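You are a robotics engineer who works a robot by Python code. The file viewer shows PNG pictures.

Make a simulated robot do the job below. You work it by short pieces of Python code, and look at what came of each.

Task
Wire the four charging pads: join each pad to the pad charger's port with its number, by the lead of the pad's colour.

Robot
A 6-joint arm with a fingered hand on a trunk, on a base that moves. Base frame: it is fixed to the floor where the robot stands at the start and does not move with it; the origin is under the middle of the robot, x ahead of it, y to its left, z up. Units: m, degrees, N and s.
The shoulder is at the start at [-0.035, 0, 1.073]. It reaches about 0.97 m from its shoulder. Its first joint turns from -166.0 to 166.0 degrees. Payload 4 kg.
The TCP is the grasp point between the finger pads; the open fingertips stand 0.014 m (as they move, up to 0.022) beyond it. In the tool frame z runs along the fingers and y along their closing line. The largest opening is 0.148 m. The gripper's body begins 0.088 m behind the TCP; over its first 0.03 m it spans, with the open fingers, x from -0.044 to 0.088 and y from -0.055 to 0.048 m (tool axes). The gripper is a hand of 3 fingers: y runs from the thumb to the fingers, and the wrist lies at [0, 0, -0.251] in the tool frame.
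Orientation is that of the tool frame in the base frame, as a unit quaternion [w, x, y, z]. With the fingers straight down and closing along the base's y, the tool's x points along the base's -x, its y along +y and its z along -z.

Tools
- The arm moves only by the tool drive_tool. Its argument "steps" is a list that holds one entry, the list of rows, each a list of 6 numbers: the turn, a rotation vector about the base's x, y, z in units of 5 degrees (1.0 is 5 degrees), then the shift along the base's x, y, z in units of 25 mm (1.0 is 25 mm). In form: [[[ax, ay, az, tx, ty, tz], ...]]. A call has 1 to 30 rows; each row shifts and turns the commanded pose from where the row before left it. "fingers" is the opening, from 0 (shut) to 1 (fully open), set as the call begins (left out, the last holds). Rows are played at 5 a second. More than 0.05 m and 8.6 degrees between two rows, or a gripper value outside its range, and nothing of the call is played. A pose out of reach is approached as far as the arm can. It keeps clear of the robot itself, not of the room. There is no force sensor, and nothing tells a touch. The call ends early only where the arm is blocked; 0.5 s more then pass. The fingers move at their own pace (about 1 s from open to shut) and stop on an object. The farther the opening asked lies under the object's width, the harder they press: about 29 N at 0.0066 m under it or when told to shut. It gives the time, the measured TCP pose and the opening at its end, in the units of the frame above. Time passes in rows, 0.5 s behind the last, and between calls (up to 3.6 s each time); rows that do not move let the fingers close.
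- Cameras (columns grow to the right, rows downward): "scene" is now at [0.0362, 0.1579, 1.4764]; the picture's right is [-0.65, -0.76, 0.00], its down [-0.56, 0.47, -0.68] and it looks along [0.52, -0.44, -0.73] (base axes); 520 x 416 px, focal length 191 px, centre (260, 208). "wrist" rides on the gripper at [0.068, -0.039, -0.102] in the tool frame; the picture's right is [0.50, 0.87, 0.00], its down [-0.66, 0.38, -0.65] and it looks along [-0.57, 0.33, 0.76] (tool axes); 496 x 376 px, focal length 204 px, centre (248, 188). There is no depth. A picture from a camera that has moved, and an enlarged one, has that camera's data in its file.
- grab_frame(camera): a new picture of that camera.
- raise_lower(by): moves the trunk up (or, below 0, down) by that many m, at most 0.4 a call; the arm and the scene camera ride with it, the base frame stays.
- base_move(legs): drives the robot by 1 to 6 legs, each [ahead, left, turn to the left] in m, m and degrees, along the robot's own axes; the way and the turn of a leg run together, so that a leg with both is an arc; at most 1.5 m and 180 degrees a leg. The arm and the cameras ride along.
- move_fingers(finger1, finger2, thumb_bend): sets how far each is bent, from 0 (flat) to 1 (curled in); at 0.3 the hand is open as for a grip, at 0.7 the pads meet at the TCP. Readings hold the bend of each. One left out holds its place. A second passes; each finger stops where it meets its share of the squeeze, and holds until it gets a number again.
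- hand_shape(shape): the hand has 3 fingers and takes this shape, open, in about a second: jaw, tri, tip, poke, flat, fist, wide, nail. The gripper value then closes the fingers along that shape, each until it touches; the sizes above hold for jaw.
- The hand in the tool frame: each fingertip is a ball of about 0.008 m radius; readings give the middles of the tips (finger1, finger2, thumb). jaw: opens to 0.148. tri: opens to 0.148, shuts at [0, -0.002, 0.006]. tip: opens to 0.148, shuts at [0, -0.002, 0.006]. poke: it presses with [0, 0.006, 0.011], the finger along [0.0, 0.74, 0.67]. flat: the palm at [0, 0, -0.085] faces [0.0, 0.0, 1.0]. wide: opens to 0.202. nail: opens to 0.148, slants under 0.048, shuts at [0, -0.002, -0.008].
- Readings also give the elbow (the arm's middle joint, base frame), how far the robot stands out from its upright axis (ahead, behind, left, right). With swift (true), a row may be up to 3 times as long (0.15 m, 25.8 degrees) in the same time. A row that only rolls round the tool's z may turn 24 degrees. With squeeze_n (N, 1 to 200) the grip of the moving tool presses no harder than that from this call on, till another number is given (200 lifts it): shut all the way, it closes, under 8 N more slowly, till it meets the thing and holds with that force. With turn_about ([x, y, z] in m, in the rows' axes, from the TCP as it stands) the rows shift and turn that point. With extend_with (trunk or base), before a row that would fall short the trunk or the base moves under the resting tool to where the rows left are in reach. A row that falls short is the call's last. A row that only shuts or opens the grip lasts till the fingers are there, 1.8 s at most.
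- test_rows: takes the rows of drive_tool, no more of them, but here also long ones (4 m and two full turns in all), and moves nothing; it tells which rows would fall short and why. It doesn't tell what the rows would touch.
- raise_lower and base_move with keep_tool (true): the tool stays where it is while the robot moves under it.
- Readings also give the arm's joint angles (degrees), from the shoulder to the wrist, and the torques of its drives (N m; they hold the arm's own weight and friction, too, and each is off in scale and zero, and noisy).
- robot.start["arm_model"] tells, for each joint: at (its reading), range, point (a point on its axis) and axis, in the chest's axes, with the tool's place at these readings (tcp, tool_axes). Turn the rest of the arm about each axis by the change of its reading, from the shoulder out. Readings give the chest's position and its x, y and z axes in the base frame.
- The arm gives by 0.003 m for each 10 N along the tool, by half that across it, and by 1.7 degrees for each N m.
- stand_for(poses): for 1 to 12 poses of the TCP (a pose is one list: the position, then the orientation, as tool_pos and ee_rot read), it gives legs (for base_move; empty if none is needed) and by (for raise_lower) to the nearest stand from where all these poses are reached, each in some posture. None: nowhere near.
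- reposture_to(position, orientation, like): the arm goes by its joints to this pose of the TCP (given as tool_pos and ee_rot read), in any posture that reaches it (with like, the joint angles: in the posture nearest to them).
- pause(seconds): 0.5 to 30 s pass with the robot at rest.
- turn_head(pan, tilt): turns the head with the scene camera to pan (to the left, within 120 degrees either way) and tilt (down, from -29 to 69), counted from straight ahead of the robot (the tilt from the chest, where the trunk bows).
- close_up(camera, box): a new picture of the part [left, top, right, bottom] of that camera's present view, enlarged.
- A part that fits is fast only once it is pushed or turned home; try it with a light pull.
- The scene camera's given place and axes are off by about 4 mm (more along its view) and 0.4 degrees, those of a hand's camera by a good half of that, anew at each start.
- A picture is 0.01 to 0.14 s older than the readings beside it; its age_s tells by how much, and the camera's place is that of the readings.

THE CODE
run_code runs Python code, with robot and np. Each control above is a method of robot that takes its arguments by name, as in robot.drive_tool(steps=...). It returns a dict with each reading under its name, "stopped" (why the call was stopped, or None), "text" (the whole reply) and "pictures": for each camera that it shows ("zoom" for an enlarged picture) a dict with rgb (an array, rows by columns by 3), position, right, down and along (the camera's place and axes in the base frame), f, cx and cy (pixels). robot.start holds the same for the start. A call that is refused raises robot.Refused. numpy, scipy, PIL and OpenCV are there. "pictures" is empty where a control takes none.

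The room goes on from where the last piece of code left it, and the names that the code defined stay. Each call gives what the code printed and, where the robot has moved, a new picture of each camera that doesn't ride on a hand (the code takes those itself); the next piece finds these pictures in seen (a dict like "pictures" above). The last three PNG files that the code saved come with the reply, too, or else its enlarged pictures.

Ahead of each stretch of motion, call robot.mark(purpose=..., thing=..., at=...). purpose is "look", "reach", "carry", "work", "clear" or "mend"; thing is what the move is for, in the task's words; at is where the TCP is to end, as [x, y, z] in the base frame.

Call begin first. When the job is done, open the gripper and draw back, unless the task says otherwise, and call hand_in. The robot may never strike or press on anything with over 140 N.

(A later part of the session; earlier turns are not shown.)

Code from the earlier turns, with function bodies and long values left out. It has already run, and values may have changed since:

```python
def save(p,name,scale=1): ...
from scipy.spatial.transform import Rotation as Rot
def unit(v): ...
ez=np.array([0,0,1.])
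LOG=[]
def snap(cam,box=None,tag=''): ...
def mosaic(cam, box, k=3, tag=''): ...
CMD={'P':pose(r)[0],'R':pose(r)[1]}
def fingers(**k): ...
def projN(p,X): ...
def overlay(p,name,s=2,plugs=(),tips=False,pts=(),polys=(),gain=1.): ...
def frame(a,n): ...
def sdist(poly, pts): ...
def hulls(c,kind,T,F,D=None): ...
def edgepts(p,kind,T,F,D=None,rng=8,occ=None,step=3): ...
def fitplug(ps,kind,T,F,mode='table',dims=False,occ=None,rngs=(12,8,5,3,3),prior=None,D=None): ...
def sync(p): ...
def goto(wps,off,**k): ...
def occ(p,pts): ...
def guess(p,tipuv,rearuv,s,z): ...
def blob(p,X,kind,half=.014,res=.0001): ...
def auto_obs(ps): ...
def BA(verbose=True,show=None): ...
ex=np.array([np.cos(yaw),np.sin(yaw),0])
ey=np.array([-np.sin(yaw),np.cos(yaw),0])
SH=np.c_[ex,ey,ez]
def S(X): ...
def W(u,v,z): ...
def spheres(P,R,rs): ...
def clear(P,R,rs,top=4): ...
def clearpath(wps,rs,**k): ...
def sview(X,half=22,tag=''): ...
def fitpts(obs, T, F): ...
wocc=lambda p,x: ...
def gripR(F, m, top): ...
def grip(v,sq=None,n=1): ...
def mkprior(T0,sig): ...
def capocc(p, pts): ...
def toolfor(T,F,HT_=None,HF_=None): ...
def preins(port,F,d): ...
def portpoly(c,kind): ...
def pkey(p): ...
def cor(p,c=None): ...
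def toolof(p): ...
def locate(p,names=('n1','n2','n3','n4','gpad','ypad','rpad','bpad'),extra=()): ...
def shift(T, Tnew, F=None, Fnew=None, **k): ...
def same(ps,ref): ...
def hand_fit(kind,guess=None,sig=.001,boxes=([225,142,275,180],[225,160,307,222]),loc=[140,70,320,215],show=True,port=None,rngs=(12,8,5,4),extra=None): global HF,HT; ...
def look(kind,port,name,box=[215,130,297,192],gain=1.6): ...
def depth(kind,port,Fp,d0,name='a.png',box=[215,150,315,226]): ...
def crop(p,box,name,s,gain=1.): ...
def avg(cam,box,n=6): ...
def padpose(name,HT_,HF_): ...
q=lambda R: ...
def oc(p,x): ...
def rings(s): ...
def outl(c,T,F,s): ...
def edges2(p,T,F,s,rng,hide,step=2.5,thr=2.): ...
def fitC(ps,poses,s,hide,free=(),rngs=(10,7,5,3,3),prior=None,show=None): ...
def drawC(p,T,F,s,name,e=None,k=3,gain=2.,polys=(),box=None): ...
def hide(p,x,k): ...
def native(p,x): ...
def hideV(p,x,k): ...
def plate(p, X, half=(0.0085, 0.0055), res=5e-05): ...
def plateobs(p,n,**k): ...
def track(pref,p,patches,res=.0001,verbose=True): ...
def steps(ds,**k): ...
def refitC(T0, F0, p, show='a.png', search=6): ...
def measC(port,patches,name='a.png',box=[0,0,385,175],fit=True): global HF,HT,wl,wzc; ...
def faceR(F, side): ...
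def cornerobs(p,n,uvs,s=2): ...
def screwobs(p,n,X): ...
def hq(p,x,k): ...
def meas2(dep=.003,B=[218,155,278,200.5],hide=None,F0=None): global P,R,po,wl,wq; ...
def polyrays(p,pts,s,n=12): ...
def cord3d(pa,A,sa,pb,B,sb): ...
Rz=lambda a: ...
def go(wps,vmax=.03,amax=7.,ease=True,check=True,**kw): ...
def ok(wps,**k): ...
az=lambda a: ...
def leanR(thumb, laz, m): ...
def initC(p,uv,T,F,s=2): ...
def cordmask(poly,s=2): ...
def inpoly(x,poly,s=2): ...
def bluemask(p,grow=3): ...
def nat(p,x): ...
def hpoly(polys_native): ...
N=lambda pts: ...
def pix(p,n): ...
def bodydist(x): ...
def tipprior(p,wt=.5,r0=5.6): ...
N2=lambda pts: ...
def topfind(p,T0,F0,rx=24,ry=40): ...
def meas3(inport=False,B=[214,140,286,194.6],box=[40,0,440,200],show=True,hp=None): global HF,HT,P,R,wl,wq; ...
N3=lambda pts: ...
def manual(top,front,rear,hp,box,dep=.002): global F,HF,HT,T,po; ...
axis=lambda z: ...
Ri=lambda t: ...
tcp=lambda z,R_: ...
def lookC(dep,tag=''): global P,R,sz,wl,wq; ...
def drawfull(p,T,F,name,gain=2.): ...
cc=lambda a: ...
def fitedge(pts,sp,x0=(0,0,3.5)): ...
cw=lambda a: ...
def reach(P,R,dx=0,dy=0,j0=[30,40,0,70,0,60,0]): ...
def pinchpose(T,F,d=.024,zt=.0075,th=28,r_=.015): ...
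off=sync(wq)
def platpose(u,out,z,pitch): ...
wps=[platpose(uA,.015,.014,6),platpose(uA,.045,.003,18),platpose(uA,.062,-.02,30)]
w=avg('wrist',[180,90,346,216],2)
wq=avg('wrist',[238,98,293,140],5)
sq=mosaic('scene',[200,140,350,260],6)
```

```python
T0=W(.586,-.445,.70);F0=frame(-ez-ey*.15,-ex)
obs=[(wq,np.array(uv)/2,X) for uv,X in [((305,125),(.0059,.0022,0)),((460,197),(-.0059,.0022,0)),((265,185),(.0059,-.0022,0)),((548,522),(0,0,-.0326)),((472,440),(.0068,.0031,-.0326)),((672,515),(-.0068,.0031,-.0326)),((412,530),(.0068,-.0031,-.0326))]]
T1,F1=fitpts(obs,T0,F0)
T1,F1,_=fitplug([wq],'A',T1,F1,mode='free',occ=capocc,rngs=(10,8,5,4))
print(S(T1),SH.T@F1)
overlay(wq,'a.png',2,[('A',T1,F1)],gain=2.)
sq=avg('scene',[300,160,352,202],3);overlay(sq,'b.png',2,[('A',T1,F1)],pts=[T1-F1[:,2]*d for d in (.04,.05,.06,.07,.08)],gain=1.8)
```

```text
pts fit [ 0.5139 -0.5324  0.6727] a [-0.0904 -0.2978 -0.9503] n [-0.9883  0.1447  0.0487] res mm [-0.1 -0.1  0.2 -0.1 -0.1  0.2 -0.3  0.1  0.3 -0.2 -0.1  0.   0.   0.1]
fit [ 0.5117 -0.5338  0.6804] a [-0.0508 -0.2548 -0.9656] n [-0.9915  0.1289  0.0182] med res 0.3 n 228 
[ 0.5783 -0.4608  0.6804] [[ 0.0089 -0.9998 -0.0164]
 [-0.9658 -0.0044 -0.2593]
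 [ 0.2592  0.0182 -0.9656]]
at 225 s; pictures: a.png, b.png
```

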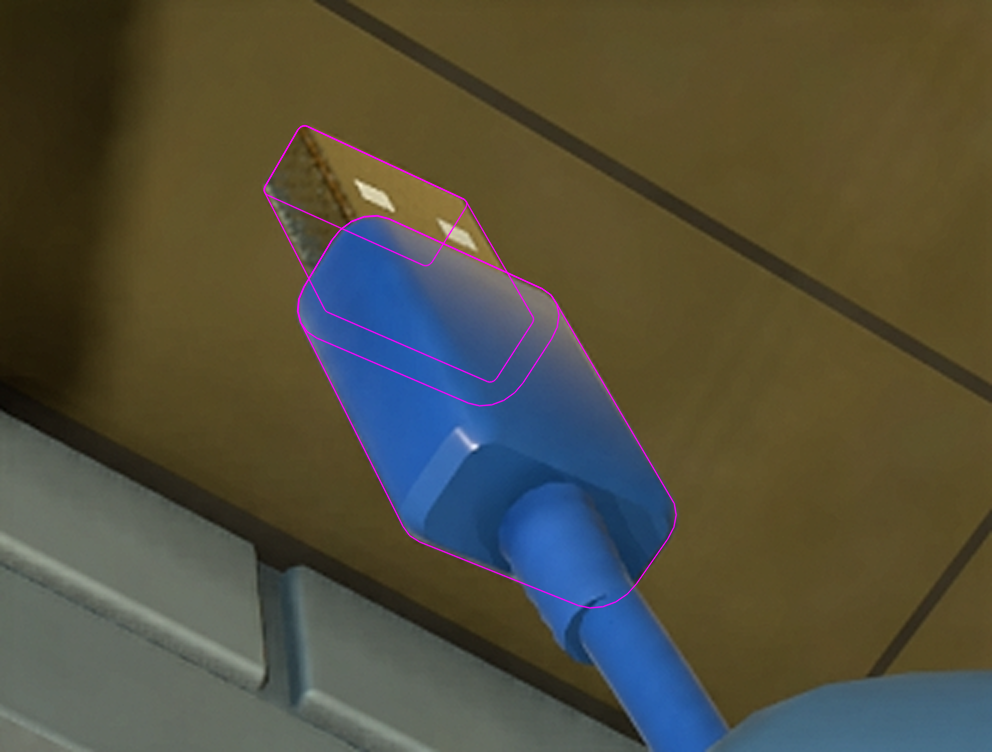

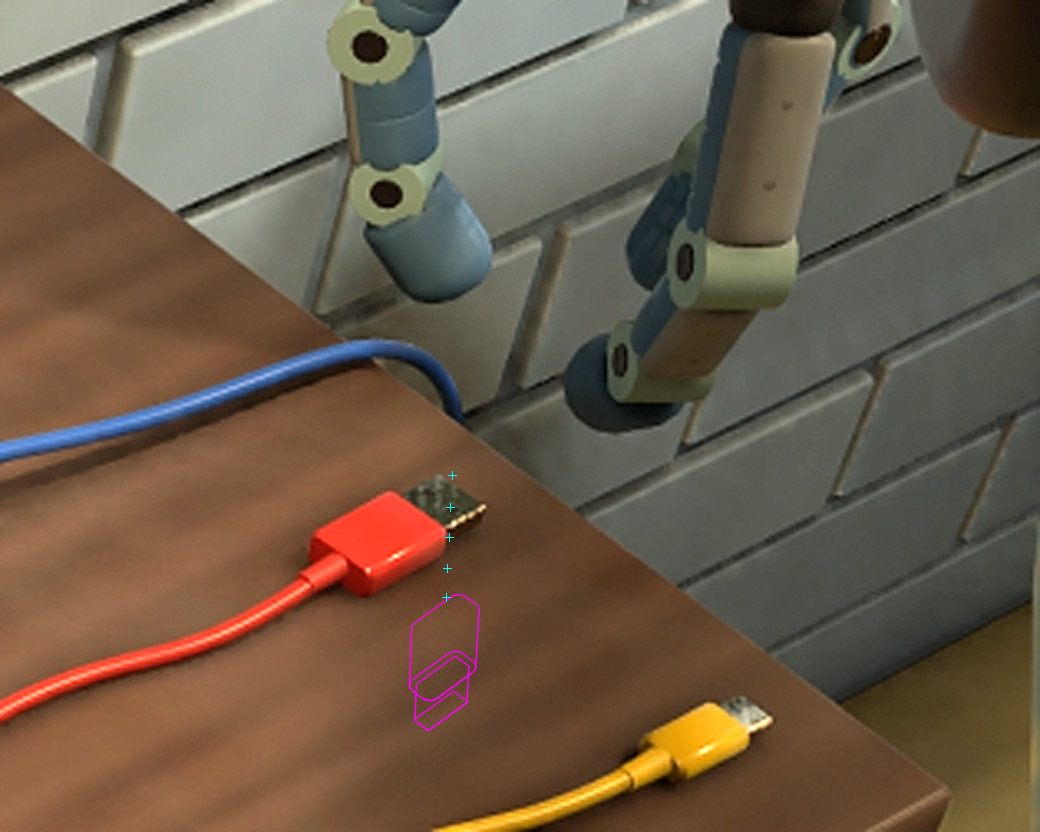

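```python
TA,FA=T1,F1
for m in (15,18,21,24,27):
    Rg=gripR(FA,m,-ey);Pg=TA-FA[:,2]*.022-Rg@[0,.003,.006]
    print(m,S(Pg),(SH.T@Rg[:,2]).round(2),clear(Pg,Rg,[.027]*3,3),ok([(Pg,Rg)]))
```

```text
15 [ 0.5787 -0.4581  0.7076] [-0.02 -0.   -1.  ] [(np.float64(15.3), 'lobe1', 'shelf'), (np.float64(15.6), 'lobe0', 'shelf'), (np.float64(20.7), 'pl0', 'shelf')] every row is in reach
18 [ 0.5787 -0.4584  0.7075] [-0.02  0.05 -1.  ] [(np.float64(21.1), 'lobe1', 'shelf'), (np.float64(21.4), 'lobe0', 'shelf'), (np.float64(24.7), 'pl0', 'shelf')] every row is in reach
21 [ 0.5787 -0.4587  0.7073] [-0.02  0.1  -0.99] [(np.float64(26.9), 'lobe1', 'shelf'), (np.float64(27.1), 'lobe0', 'shelf'), (np.float64(27.7), 'mj0', 'shelf')] every row is in reach
24 [ 0.5787 -0.459   0.7071] [-0.02  0.16 -0.99] [(np.float64(29.7), 'mj0', 'shelf'), (np.float64(30.4), 'mj1', 'shelf'), (np.float64(32.7), 'lobe1', 'shelf')] every row is in reach
27 [ 0.5787 -0.4593  0.7069] [-0.02  0.21 -0.98] [(np.float64(31.9), 'mj0', 'shelf'), (np.float64(32.6), 'mj1', 'shelf'), (np.float64(36.9), 'pl0', 'shelf')] every row is in reach
at 225 s; pictures: scene
```

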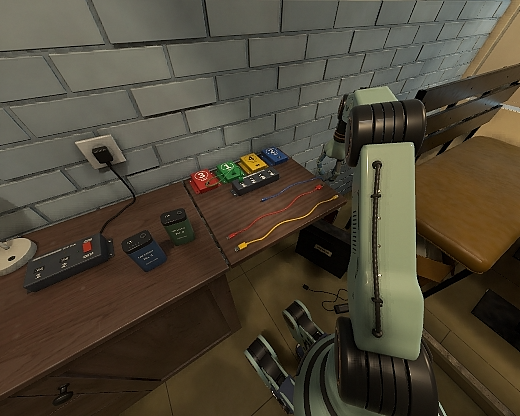

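```python
off=sync(wq)
Rg=gripR(FA,15,-ey);Pg=TA-FA[:,2]*.022-Rg@[0,.003,.006]
robot.mark(purpose="reach",thing="blue lead, large plug",at=[float(x) for x in Pg])
goto([(Pg+ez*.028-ey*.002,Rg)],off,vmax=.016)
wq1=wq
u=projN(cor(snap('wrist')),TA-FA[:,2]*.016);print(u)
wq=avg('wrist',[u[0]-41,u[1]-31,u[0]+41,u[1]+31],4)
overlay(wq,'a.png',2,[('A',TA,FA)],gain=2.)
```

```text
rows 4 t 226.3 pos [ 0.5117 -0.5327  0.7352] err mm [-1.5  0.6 -1.1] deg [-0.26  0.14 -0.15] j [51.5, 34.3, 0.0, 75.0, 11.7, 63.4, -138.2] tq [3.92, -20.7, 0.28, -6.88, -0.06, -0.23, 0.04] bend [0.6, 0.6, 0.6] tips [[0.0233, 0.0137, 0.0058], [-0.0233, 0.0127, 0.0059], [-0.0004, -0.0266, 0.0053]]
[248.8034 149.5555]
at 226 s; pictures: scene, a.png
```

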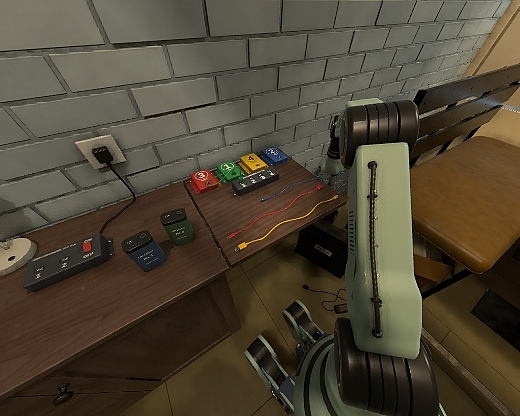

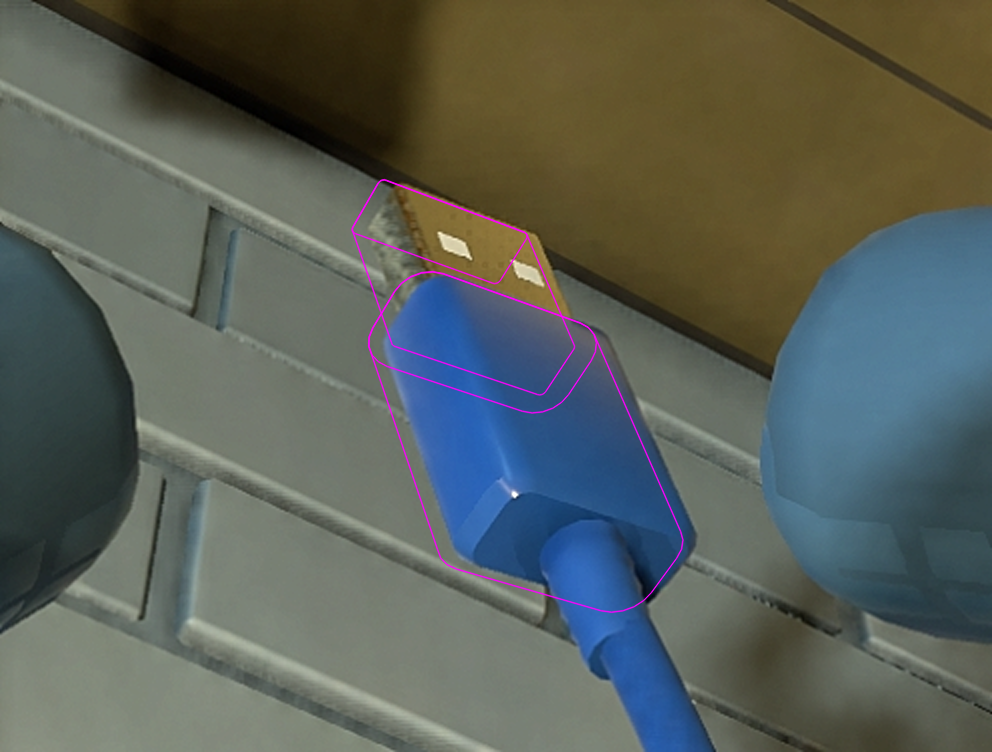

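```python
d=cor(wq);sh=(np.array(d['right'])*14/2/d['f']*.16)
T2,F2,_=fitplug([wq],'A',TA+sh,FA,mode='free',occ=capocc,rngs=(12,8,5,4))
print(S(T2),SH.T@F2)
# two-view triangulation of the body's centre
X1=TA-FA[:,2]*.022;X2=T2-F2[:,2]*.022
c1,c2=cor(wq1)['position'],cor(wq)['position'];d1,d2=unit(X1-c1),unit(X2-c2)
s=np.linalg.lstsq(np.c_[d1,-d2],c2-c1,rcond=None)[0];print('tri',S(c2+s[1]*d2),'mono',S(X2),S(X1),np.degrees(np.arccos(d1@d2)))
overlay(wq,'a.png',2,[('A',T2,F2)],gain=2.)
```

```text
fit [ 0.5128 -0.5324  0.6777] a [-0.0496 -0.2565 -0.9653] n [-0.9915  0.1292  0.0166] med res 0.45 n 197 
[ 0.5791 -0.4593  0.6777] [[ 0.0083 -0.9999 -0.015 ]
 [-0.9654 -0.0041 -0.2608]
 [ 0.2607  0.0166 -0.9653]]
tri [ 0.5795 -0.4536  0.6989] mono [ 0.5795 -0.4536  0.699 ] [ 0.5786 -0.4551  0.7016] 8.224567332776216
at 226 s; pictures: a.png
```

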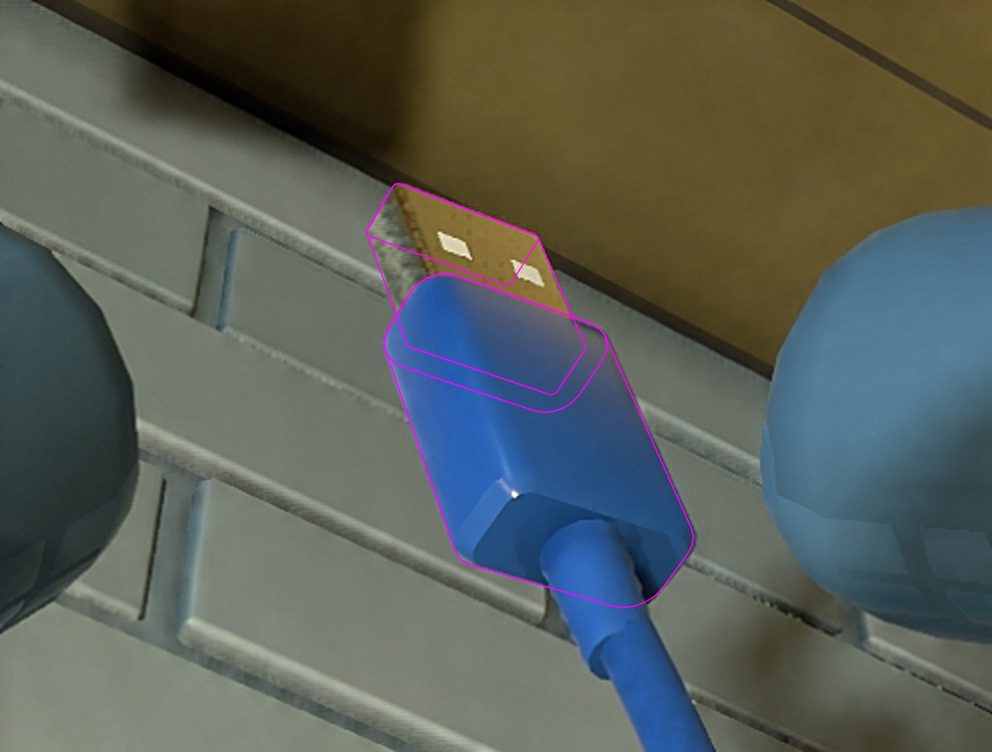

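```python
TA,FA=T2,F2;off=sync(wq)
Rg=gripR(FA,15,-ey);Pg=TA-FA[:,2]*.023-Rg@[0,.004,.006]
print(clear(Pg,Rg,[.027]*3,2))
goto([(Pg,Rg)],off,vmax=.011)
wq=avg('wrist',[190,120,310,211],3)
overlay(wq,'a.png',2,[('A',TA,FA)],tips=True,gain=2.)
P,R=toolof(wq);print(R.T@(TA-FA[:,2]*.023-P))
```

```text
[(np.float64(13.9), 'lobe1', 'shelf'), (np.float64(14.1), 'lobe0', 'shelf')]
rows 3 t 227.3 pos [ 0.5147 -0.5306  0.7054] err mm [-0.7  0.4 -1.8] deg [-0.1   0.13  0.24] j [50.6, 35.8, 0.0, 77.1, 12.2, 59.1, -138.8] tq [4.53, -20.63, 0.31, -6.72, 0.09, 0.03, -0.06] bend [0.6, 0.6, 0.6] tips [[0.0233, 0.0137, 0.0058], [-0.0233, 0.0127, 0.0059], [-0.0004, -0.0266, 0.0053]]
[0.0002 0.004  0.0051]
at 227 s; pictures: scene, a.png
```

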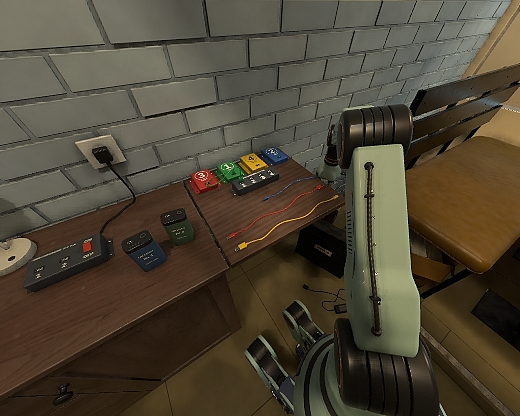

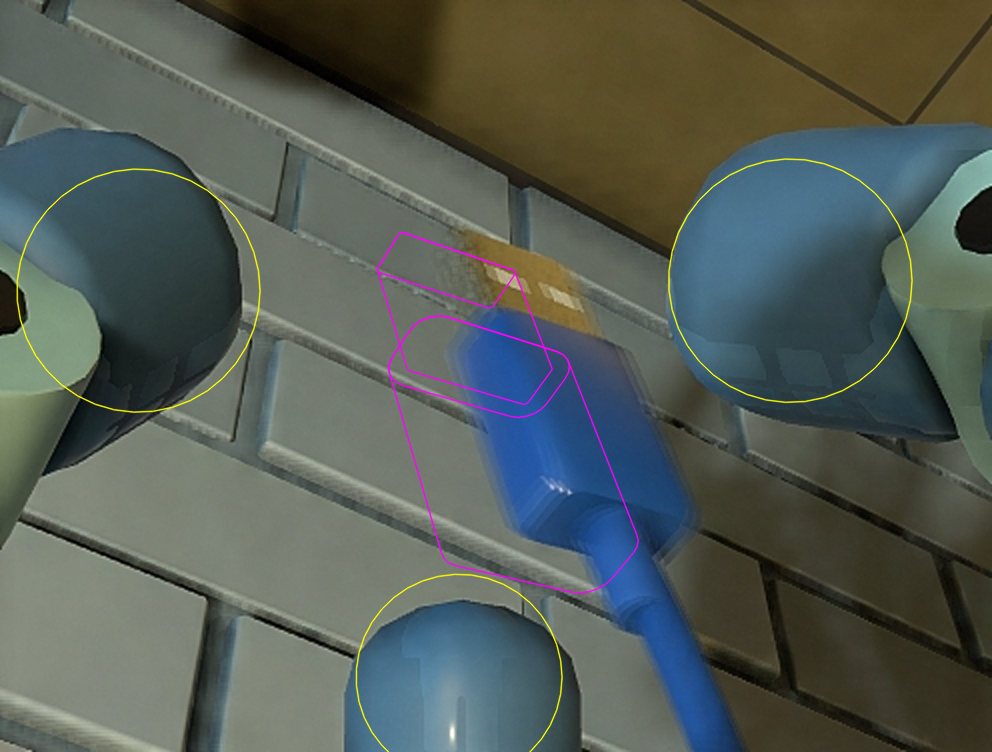

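```python
wq=avg('wrist',[190,120,310,211],3)
overlay(wq,'a.png',2,[('A',TA,FA)],tips=True,gain=2.)
w=snap('wrist');overlay(w,'b.png',2,tips=True,gain=1.6)
sq=mosaic('scene',[200,140,350,260],6);save(sq,'c.png')
```

```text
at 228 s; pictures: a.png, b.png, c.png
```

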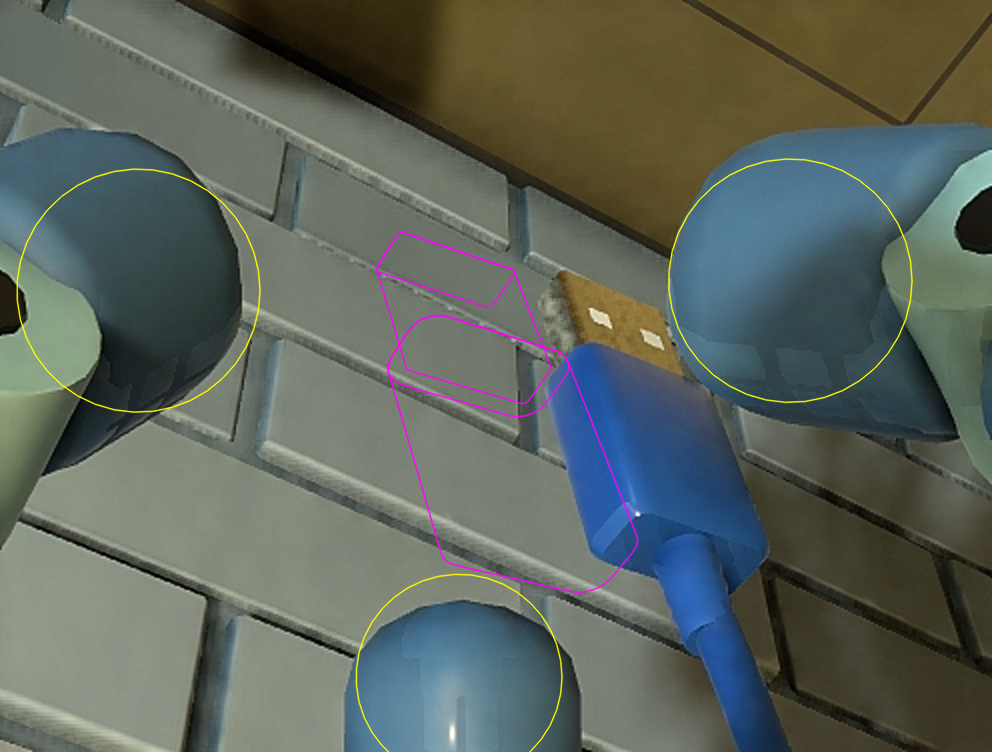

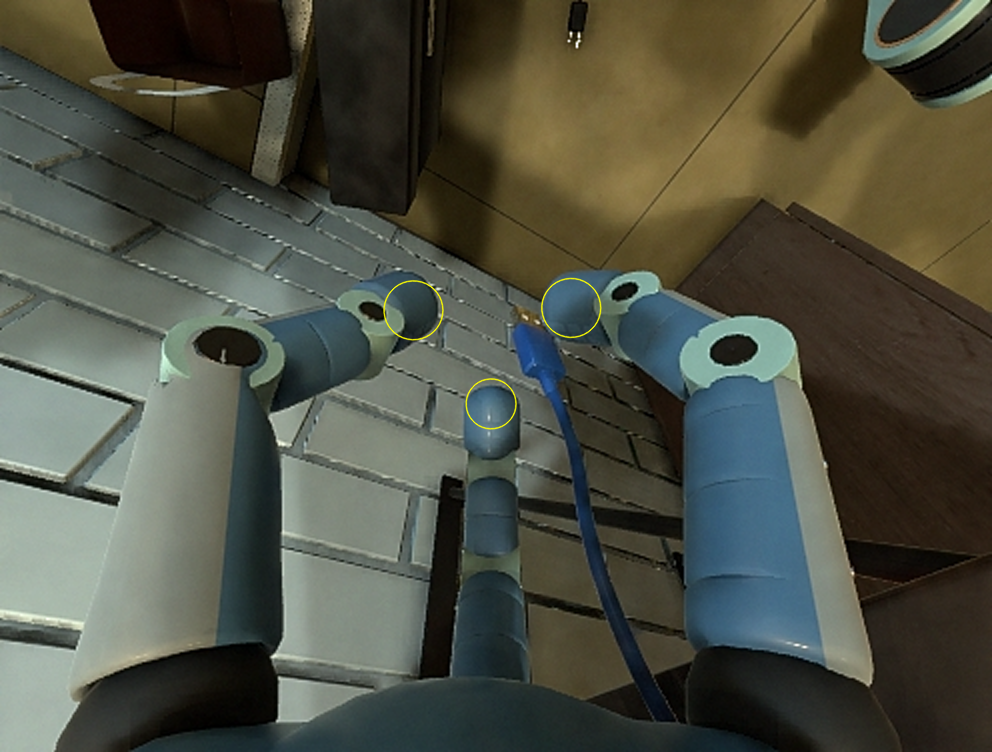

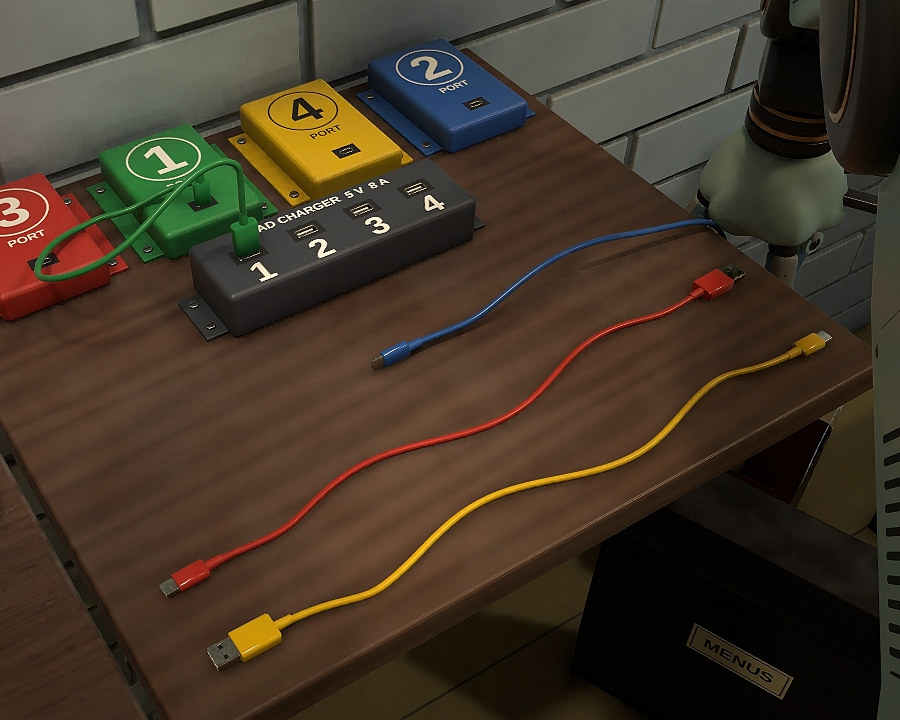

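```python
obs=[(wq,np.array(uv)/2,X) for uv,X in [((561,270),(.0059,.0022,0)),((661,305),(-.0059,.0022,0)),((538,305),(.0059,-.0022,0)),((683,560),(0,0,-.0326)),((637,512),(.0068,.0031,-.0326)),((767,548),(-.0068,.0031,-.0326)),((595,555),(.0068,-.0031,-.0326))]]
T1,F1=fitpts(obs,TA,FA)
T1,F1,_=fitplug([wq],'A',T1,F1,mode='free',occ=capocc,rngs=(10,8,5,4))
print(S(T1),SH.T@F1,S(T1-TA));P,R=toolof(wq);print(R.T@(T1-F1[:,2]*.023-P))
overlay(wq,'a.png',2,[('A',T1,F1)],gain=2.)
sq=avg('scene',[295,150,347,192],3);overlay(sq,'b.png',2,gain=1.8,pts=[c for n,c,r_ in spheres(P,R,[.027]*3) if 'lobe' in n])
```

```text
pts fit [ 0.518  -0.5144  0.6643] a [-0.0766 -0.2025 -0.9763] n [-0.9912  0.1218  0.0525] res mm [ 0.  -0.   0.1  0.1 -0.1 -0.1 -0.1 -0.5 -0.  -0.  -0.   0.1  0.1  0.4]
fit [ 0.5169 -0.5151  0.667 ] a [-0.0277 -0.1651 -0.9859] n [-0.992   0.1259  0.0068] med res 0.22 n 150 
[ 0.5809 -0.4416  0.667 ] [[ 0.0084 -0.9999 -0.0055]
 [-0.9859 -0.0074 -0.1673]
 [ 0.1673  0.0068 -0.9859]] [ 0.0018  0.0177 -0.0107]
[-0.0015  0.0195  0.0153]
at 228 s; pictures: a.png, b.png
```

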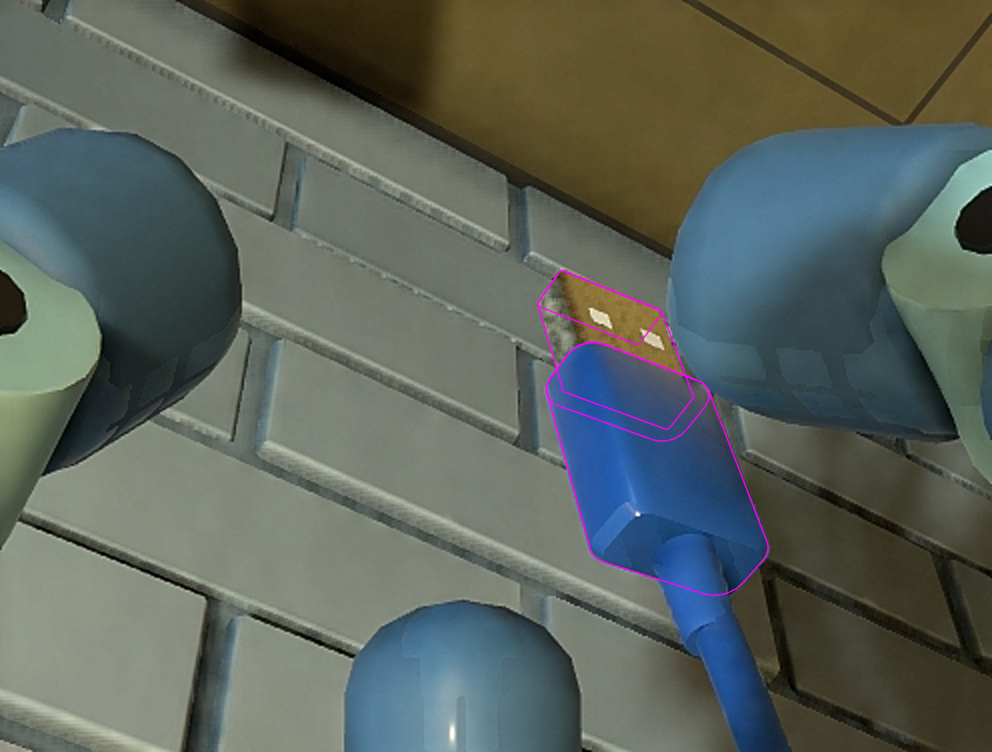

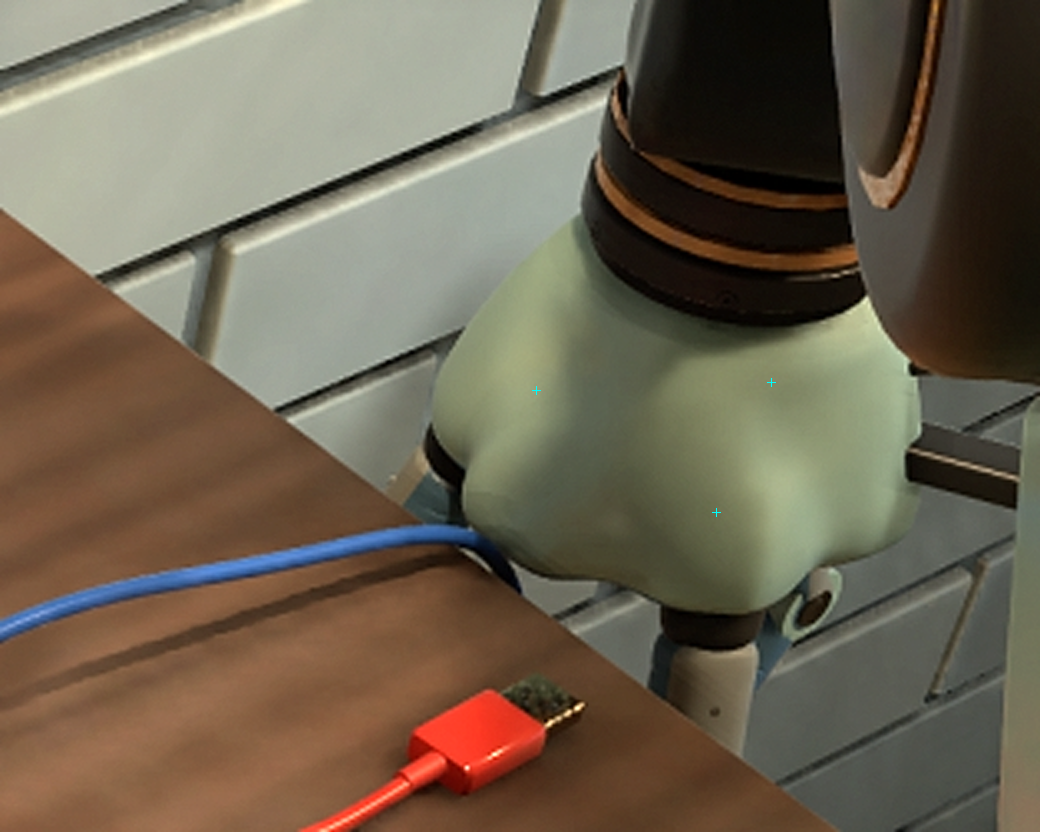

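```python
_sph=spheres
def spheres(P,R,rs): return _sph(P,R,rs)+[('bump',P+R@np.array([0,.031,-.105]),.018)]
TA,FA=T1,F1
piv=np.array([0,.05,-.093]);Rn=CMD['R']@Rot.from_rotvec([-np.radians(9.5),0,0]).as_matrix()
Pn=CMD['P']+CMD['R']@piv-Rn@piv
P,R=toolof(wq);Pm=P+(Pn-CMD['P']);Rm=Rn@CMD['R'].T@R
print(Rm.T@(TA-FA[:,2]*.023-Pm),clear(P,R,[.027]*3,2),clear(Pm,Rm,[.027]*3,2))
Pn=Pn+Rn@[-.001,0,.001]
robot.mark(purpose="reach",thing="blue lead, large plug",at=[float(x) for x in Pn])
go([(Pn,Rn)],vmax=.006,amax=3.5)
for i in range(3): snap('wrist');LOG.pop()
wq=avg('wrist',[190,120,310,211],3)
overlay(wq,'a.png',2,[('A',TA,FA)],tips=True,gain=2.)
```

```text
[-0.0014  0.002   0.0088] [(np.float64(4.9), 'bump', 'shelf'), (np.float64(13.8), 'lobe1', 'shelf')] [(np.float64(5.6), 'bump', 'shelf'), (np.float64(14.5), 'lobe1', 'shelf')]
rows 4 t 229.2 pos [ 0.5184 -0.5148  0.6986] err mm [-0.1  0.2 -0.7] deg [-0.19 -0.06  0.26] j [52.0, 39.6, 0.0, 72.2, 18.9, 67.9, -143.0] tq [3.84, -20.5, 0.15, -6.3, 0.08, 0.05, 0.01] bend [0.6, 0.6, 0.6] tips [[0.0233, 0.0137, 0.0058], [-0.0233, 0.0127, 0.0059], [-0.0004, -0.0266, 0.0053]]
at 229 s; pictures: scene, a.png
```

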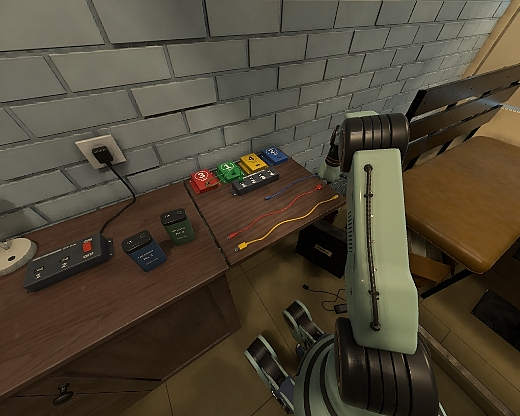

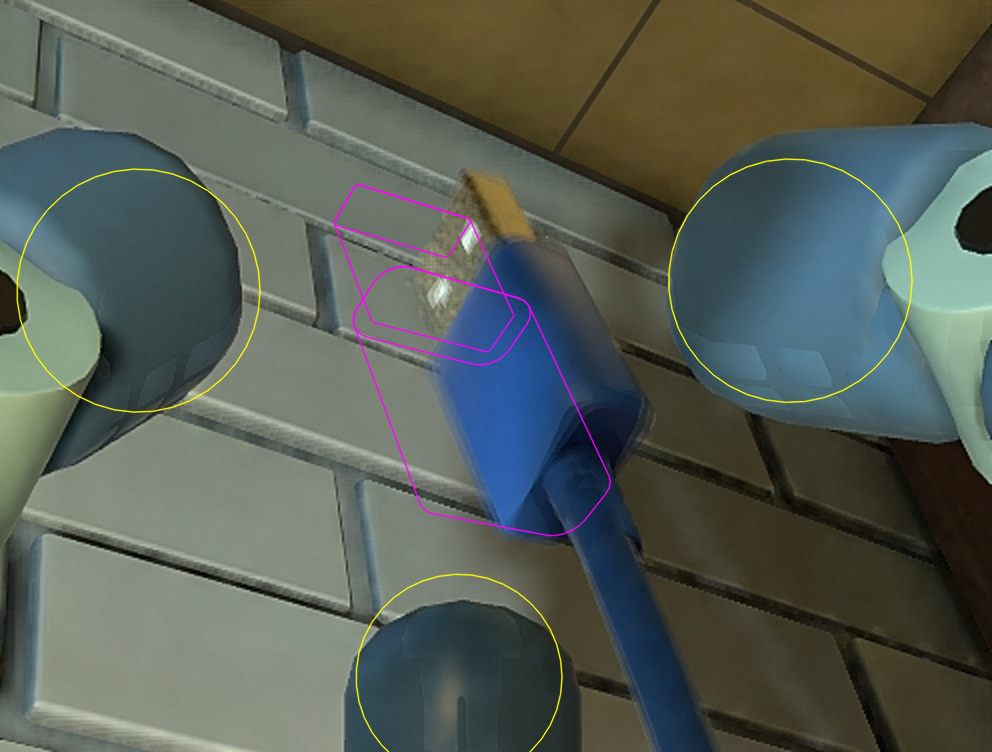

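```python
wq=avg('wrist',[190,120,310,211],3)
overlay(wq,'a.png',2,tips=True,gain=2.)
w=snap('wrist');overlay(w,'b.png',2,tips=True,gain=1.6)
sq=mosaic('scene',[200,140,350,260],6);save(sq,'c.png')
```

```text
at 230 s; pictures: a.png, b.png, c.png
```

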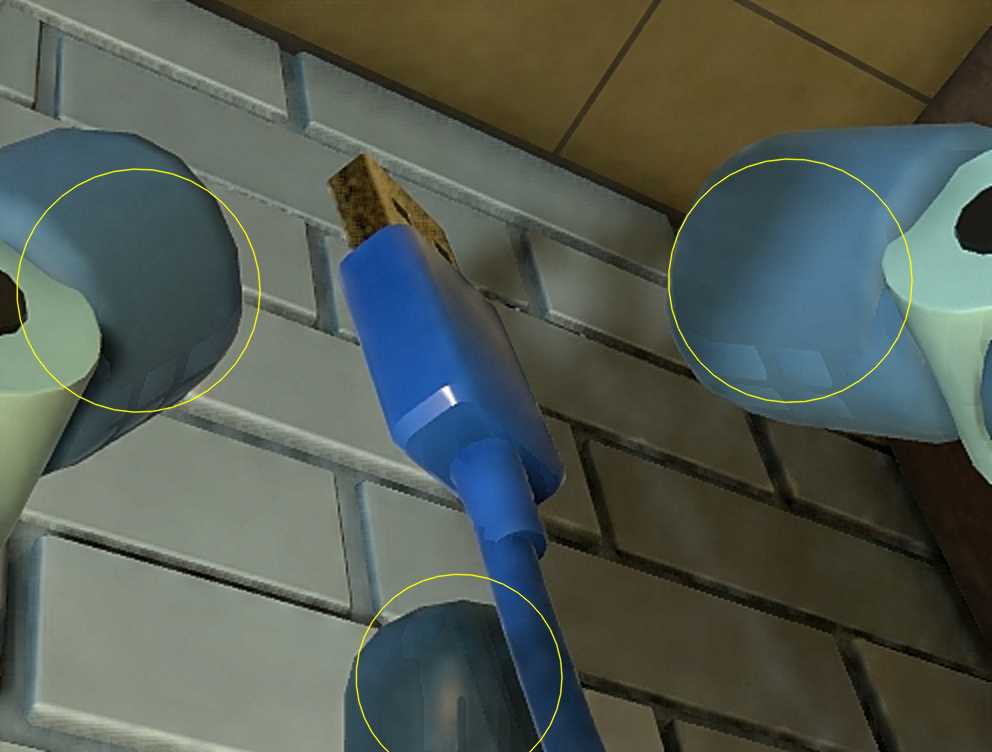

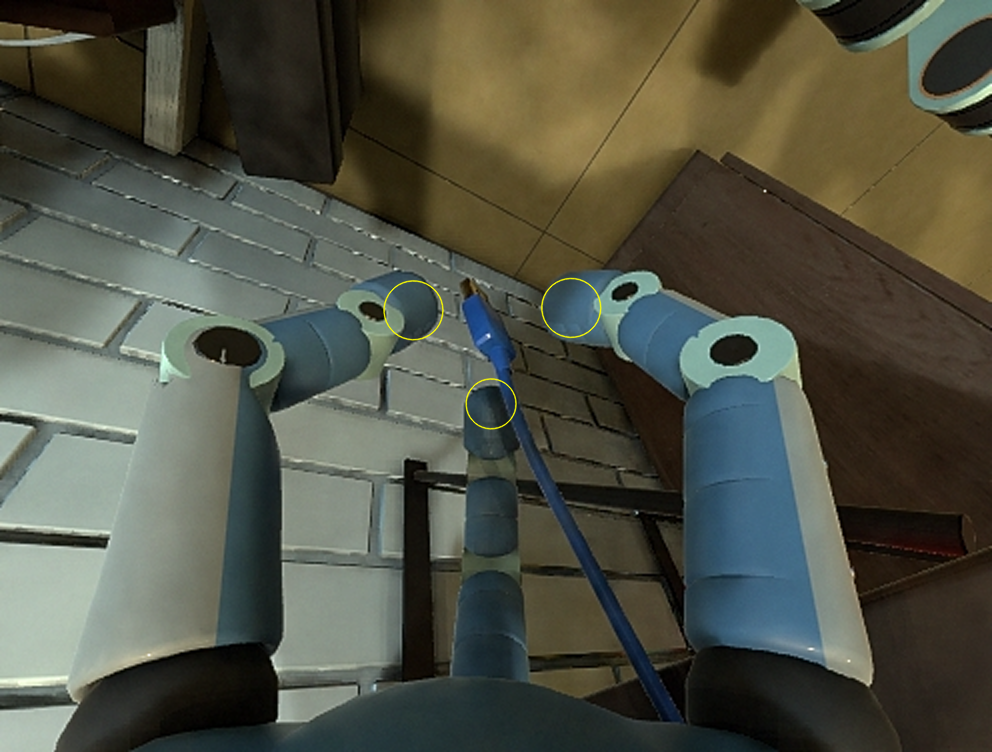

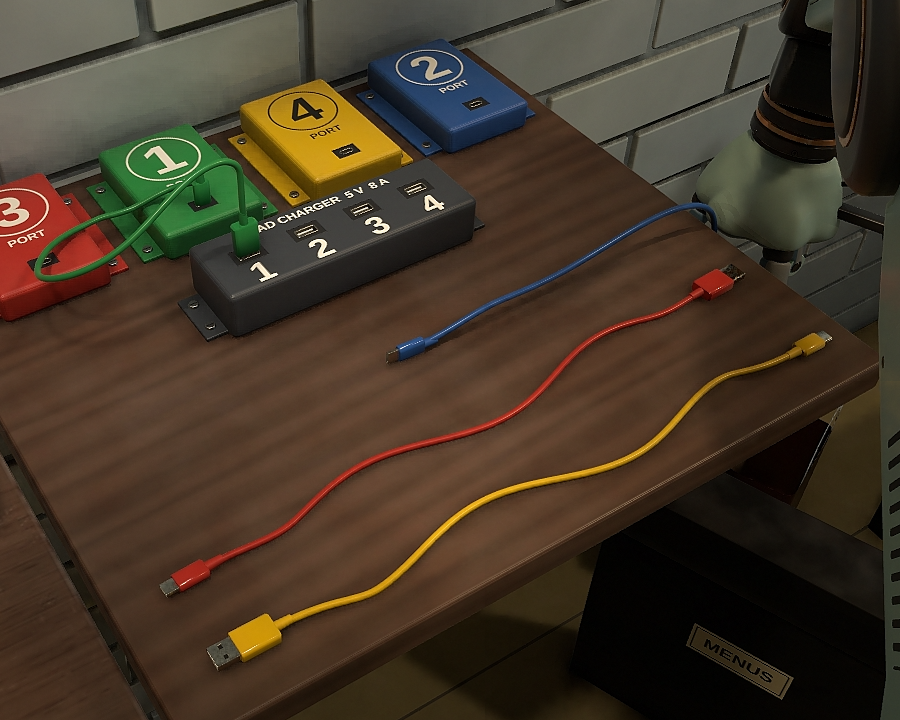

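```python
F0=Rz(150)@FA if 'Rz' in globals() else None
T0=TA
# dark face is -n; its left (outer) edge is -b
obs=[(wq,np.array(uv)/2,X) for uv,X in [((365,153),(-.0059,-.0022,0)),((328,182),(-.0059,.0022,0)),((447,232),(.0059,-.0022,0)),((486,462),(0,0,-.0326)),((455,398),(-.0068,-.0031,-.0326)),((562,478),(.0068,-.0031,-.0326)),((400,445),(-.0068,.0031,-.0326))]]
T1,F1=fitpts(obs,T0,F0)
T1,F1,_=fitplug([wq],'A',T1,F1,mode='free',occ=None,rngs=(10,8,5,4))
P,R=toolof(wq);print(S(T1),SH.T@F1,'in tool',R.T@(T1-F1[:,2]*.023-P),R.T@F1)
overlay(wq,'a.png',2,[('A',T1,F1)],gain=2.)
sq=avg('scene',[295,150,347,192],3);overlay(sq,'b.png',2,gain=1.8)
```

```text
pts fit [ 0.5182 -0.5154  0.6627] a [-0.0203 -0.124  -0.9921] n [ 0.8724 -0.487   0.043 ] res mm [ 0.1  0.  -0.1  0.3  0.  -0.3 -0.3  0.   0.4 -0.1  0.1  0.1 -0.3 -0. ]
fit [ 0.5168 -0.5163  0.6655] a [ 0.0312 -0.0913 -0.9953] n [ 0.8578 -0.5087  0.0736] med res 0.24 n 148 
[ 0.581  -0.4428  0.6655] [[ 0.3945  0.9179  0.0431]
 [ 0.9168 -0.3899 -0.0863]
 [-0.0624  0.0736 -0.9953]] in tool [ 0.0019 -0.0024  0.0097] [[-0.4018 -0.9144 -0.0501]
 [ 0.8914 -0.378  -0.2501]
 [ 0.2097 -0.1452  0.9669]]
at 230 s; pictures: a.png, b.png
```

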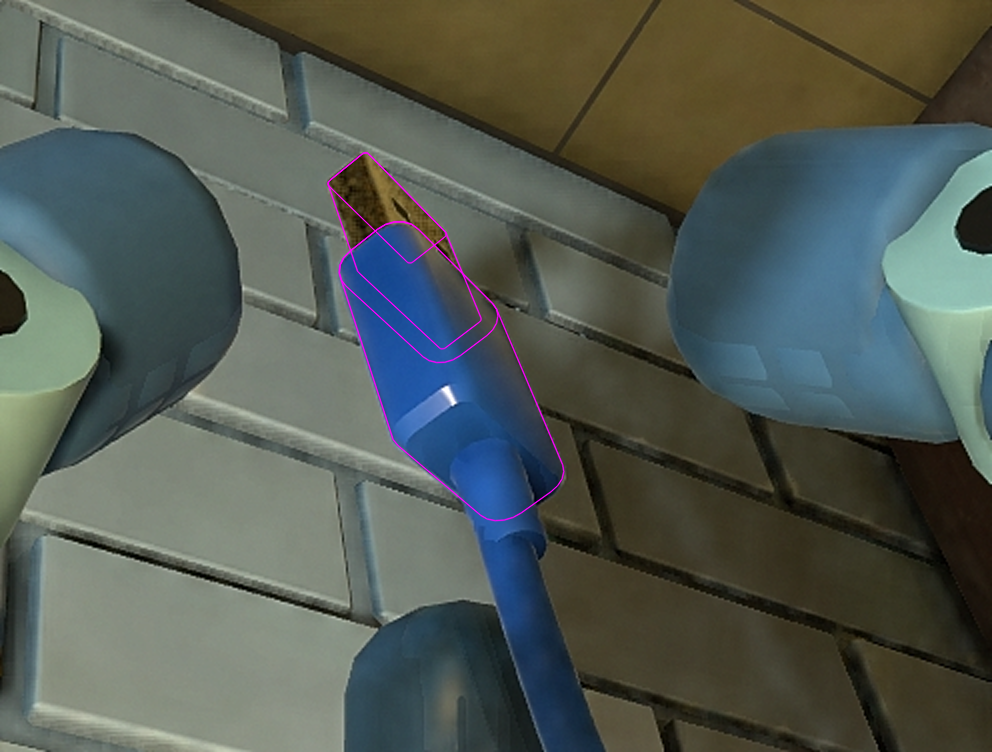

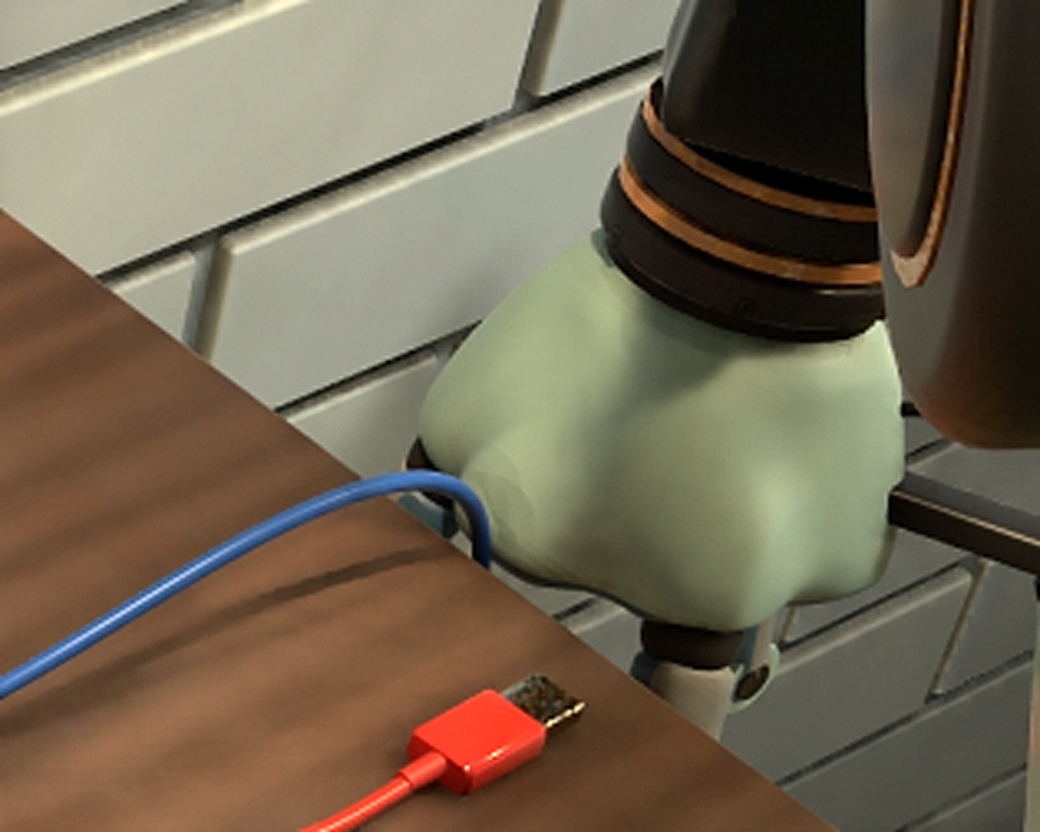

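```python
TA,FA=T1,F1
fingers(finger1=.675,finger2=.635,thumb_bend=.675)
for i in range(3): snap('wrist');LOG.pop()
wq=avg('wrist',[190,120,310,211],3)
overlay(wq,'a.png',2,[('A',TA,FA)],tips=True,gain=2.)
```

```text
None t 231.7 pos [0.5183, -0.5148, 0.6985] bend [0.65, 0.63, 0.67] tips [[0.0152, 0.0095, 0.0067], [-0.0177, 0.0115, 0.0059], [0.0001, -0.0142, 0.0057]]
at 232 s; pictures: scene, a.png
```

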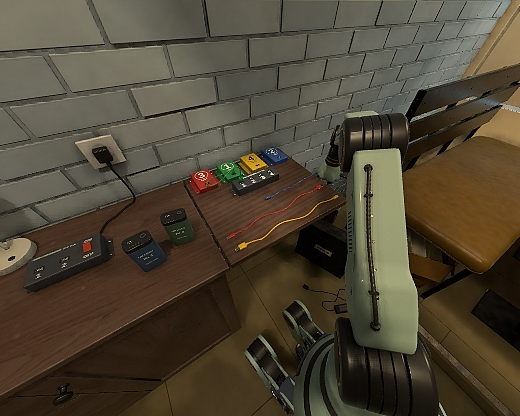

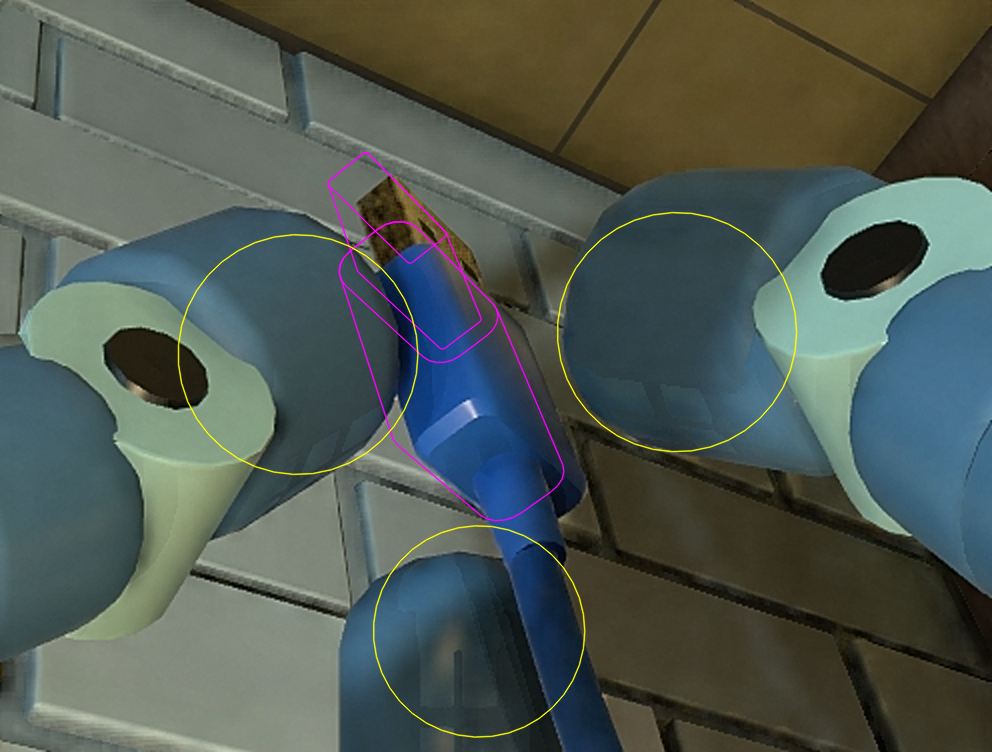

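```python
fingers(finger1=.685,thumb_bend=.68)
for i in range(3): snap('wrist');LOG.pop()
wq=avg('wrist',[190,120,310,211],3)
overlay(wq,'a.png',2,[('A',TA,FA)],tips=True,gain=2.)
```

```text
None t 232.6 pos [0.5183, -0.5148, 0.6985] bend [0.68, 0.63, 0.68] tips [[0.0107, 0.0065, 0.0053], [-0.0177, 0.0115, 0.0059], [-0.0004, -0.012, 0.0056]]
at 233 s; pictures: scene, a.png
```

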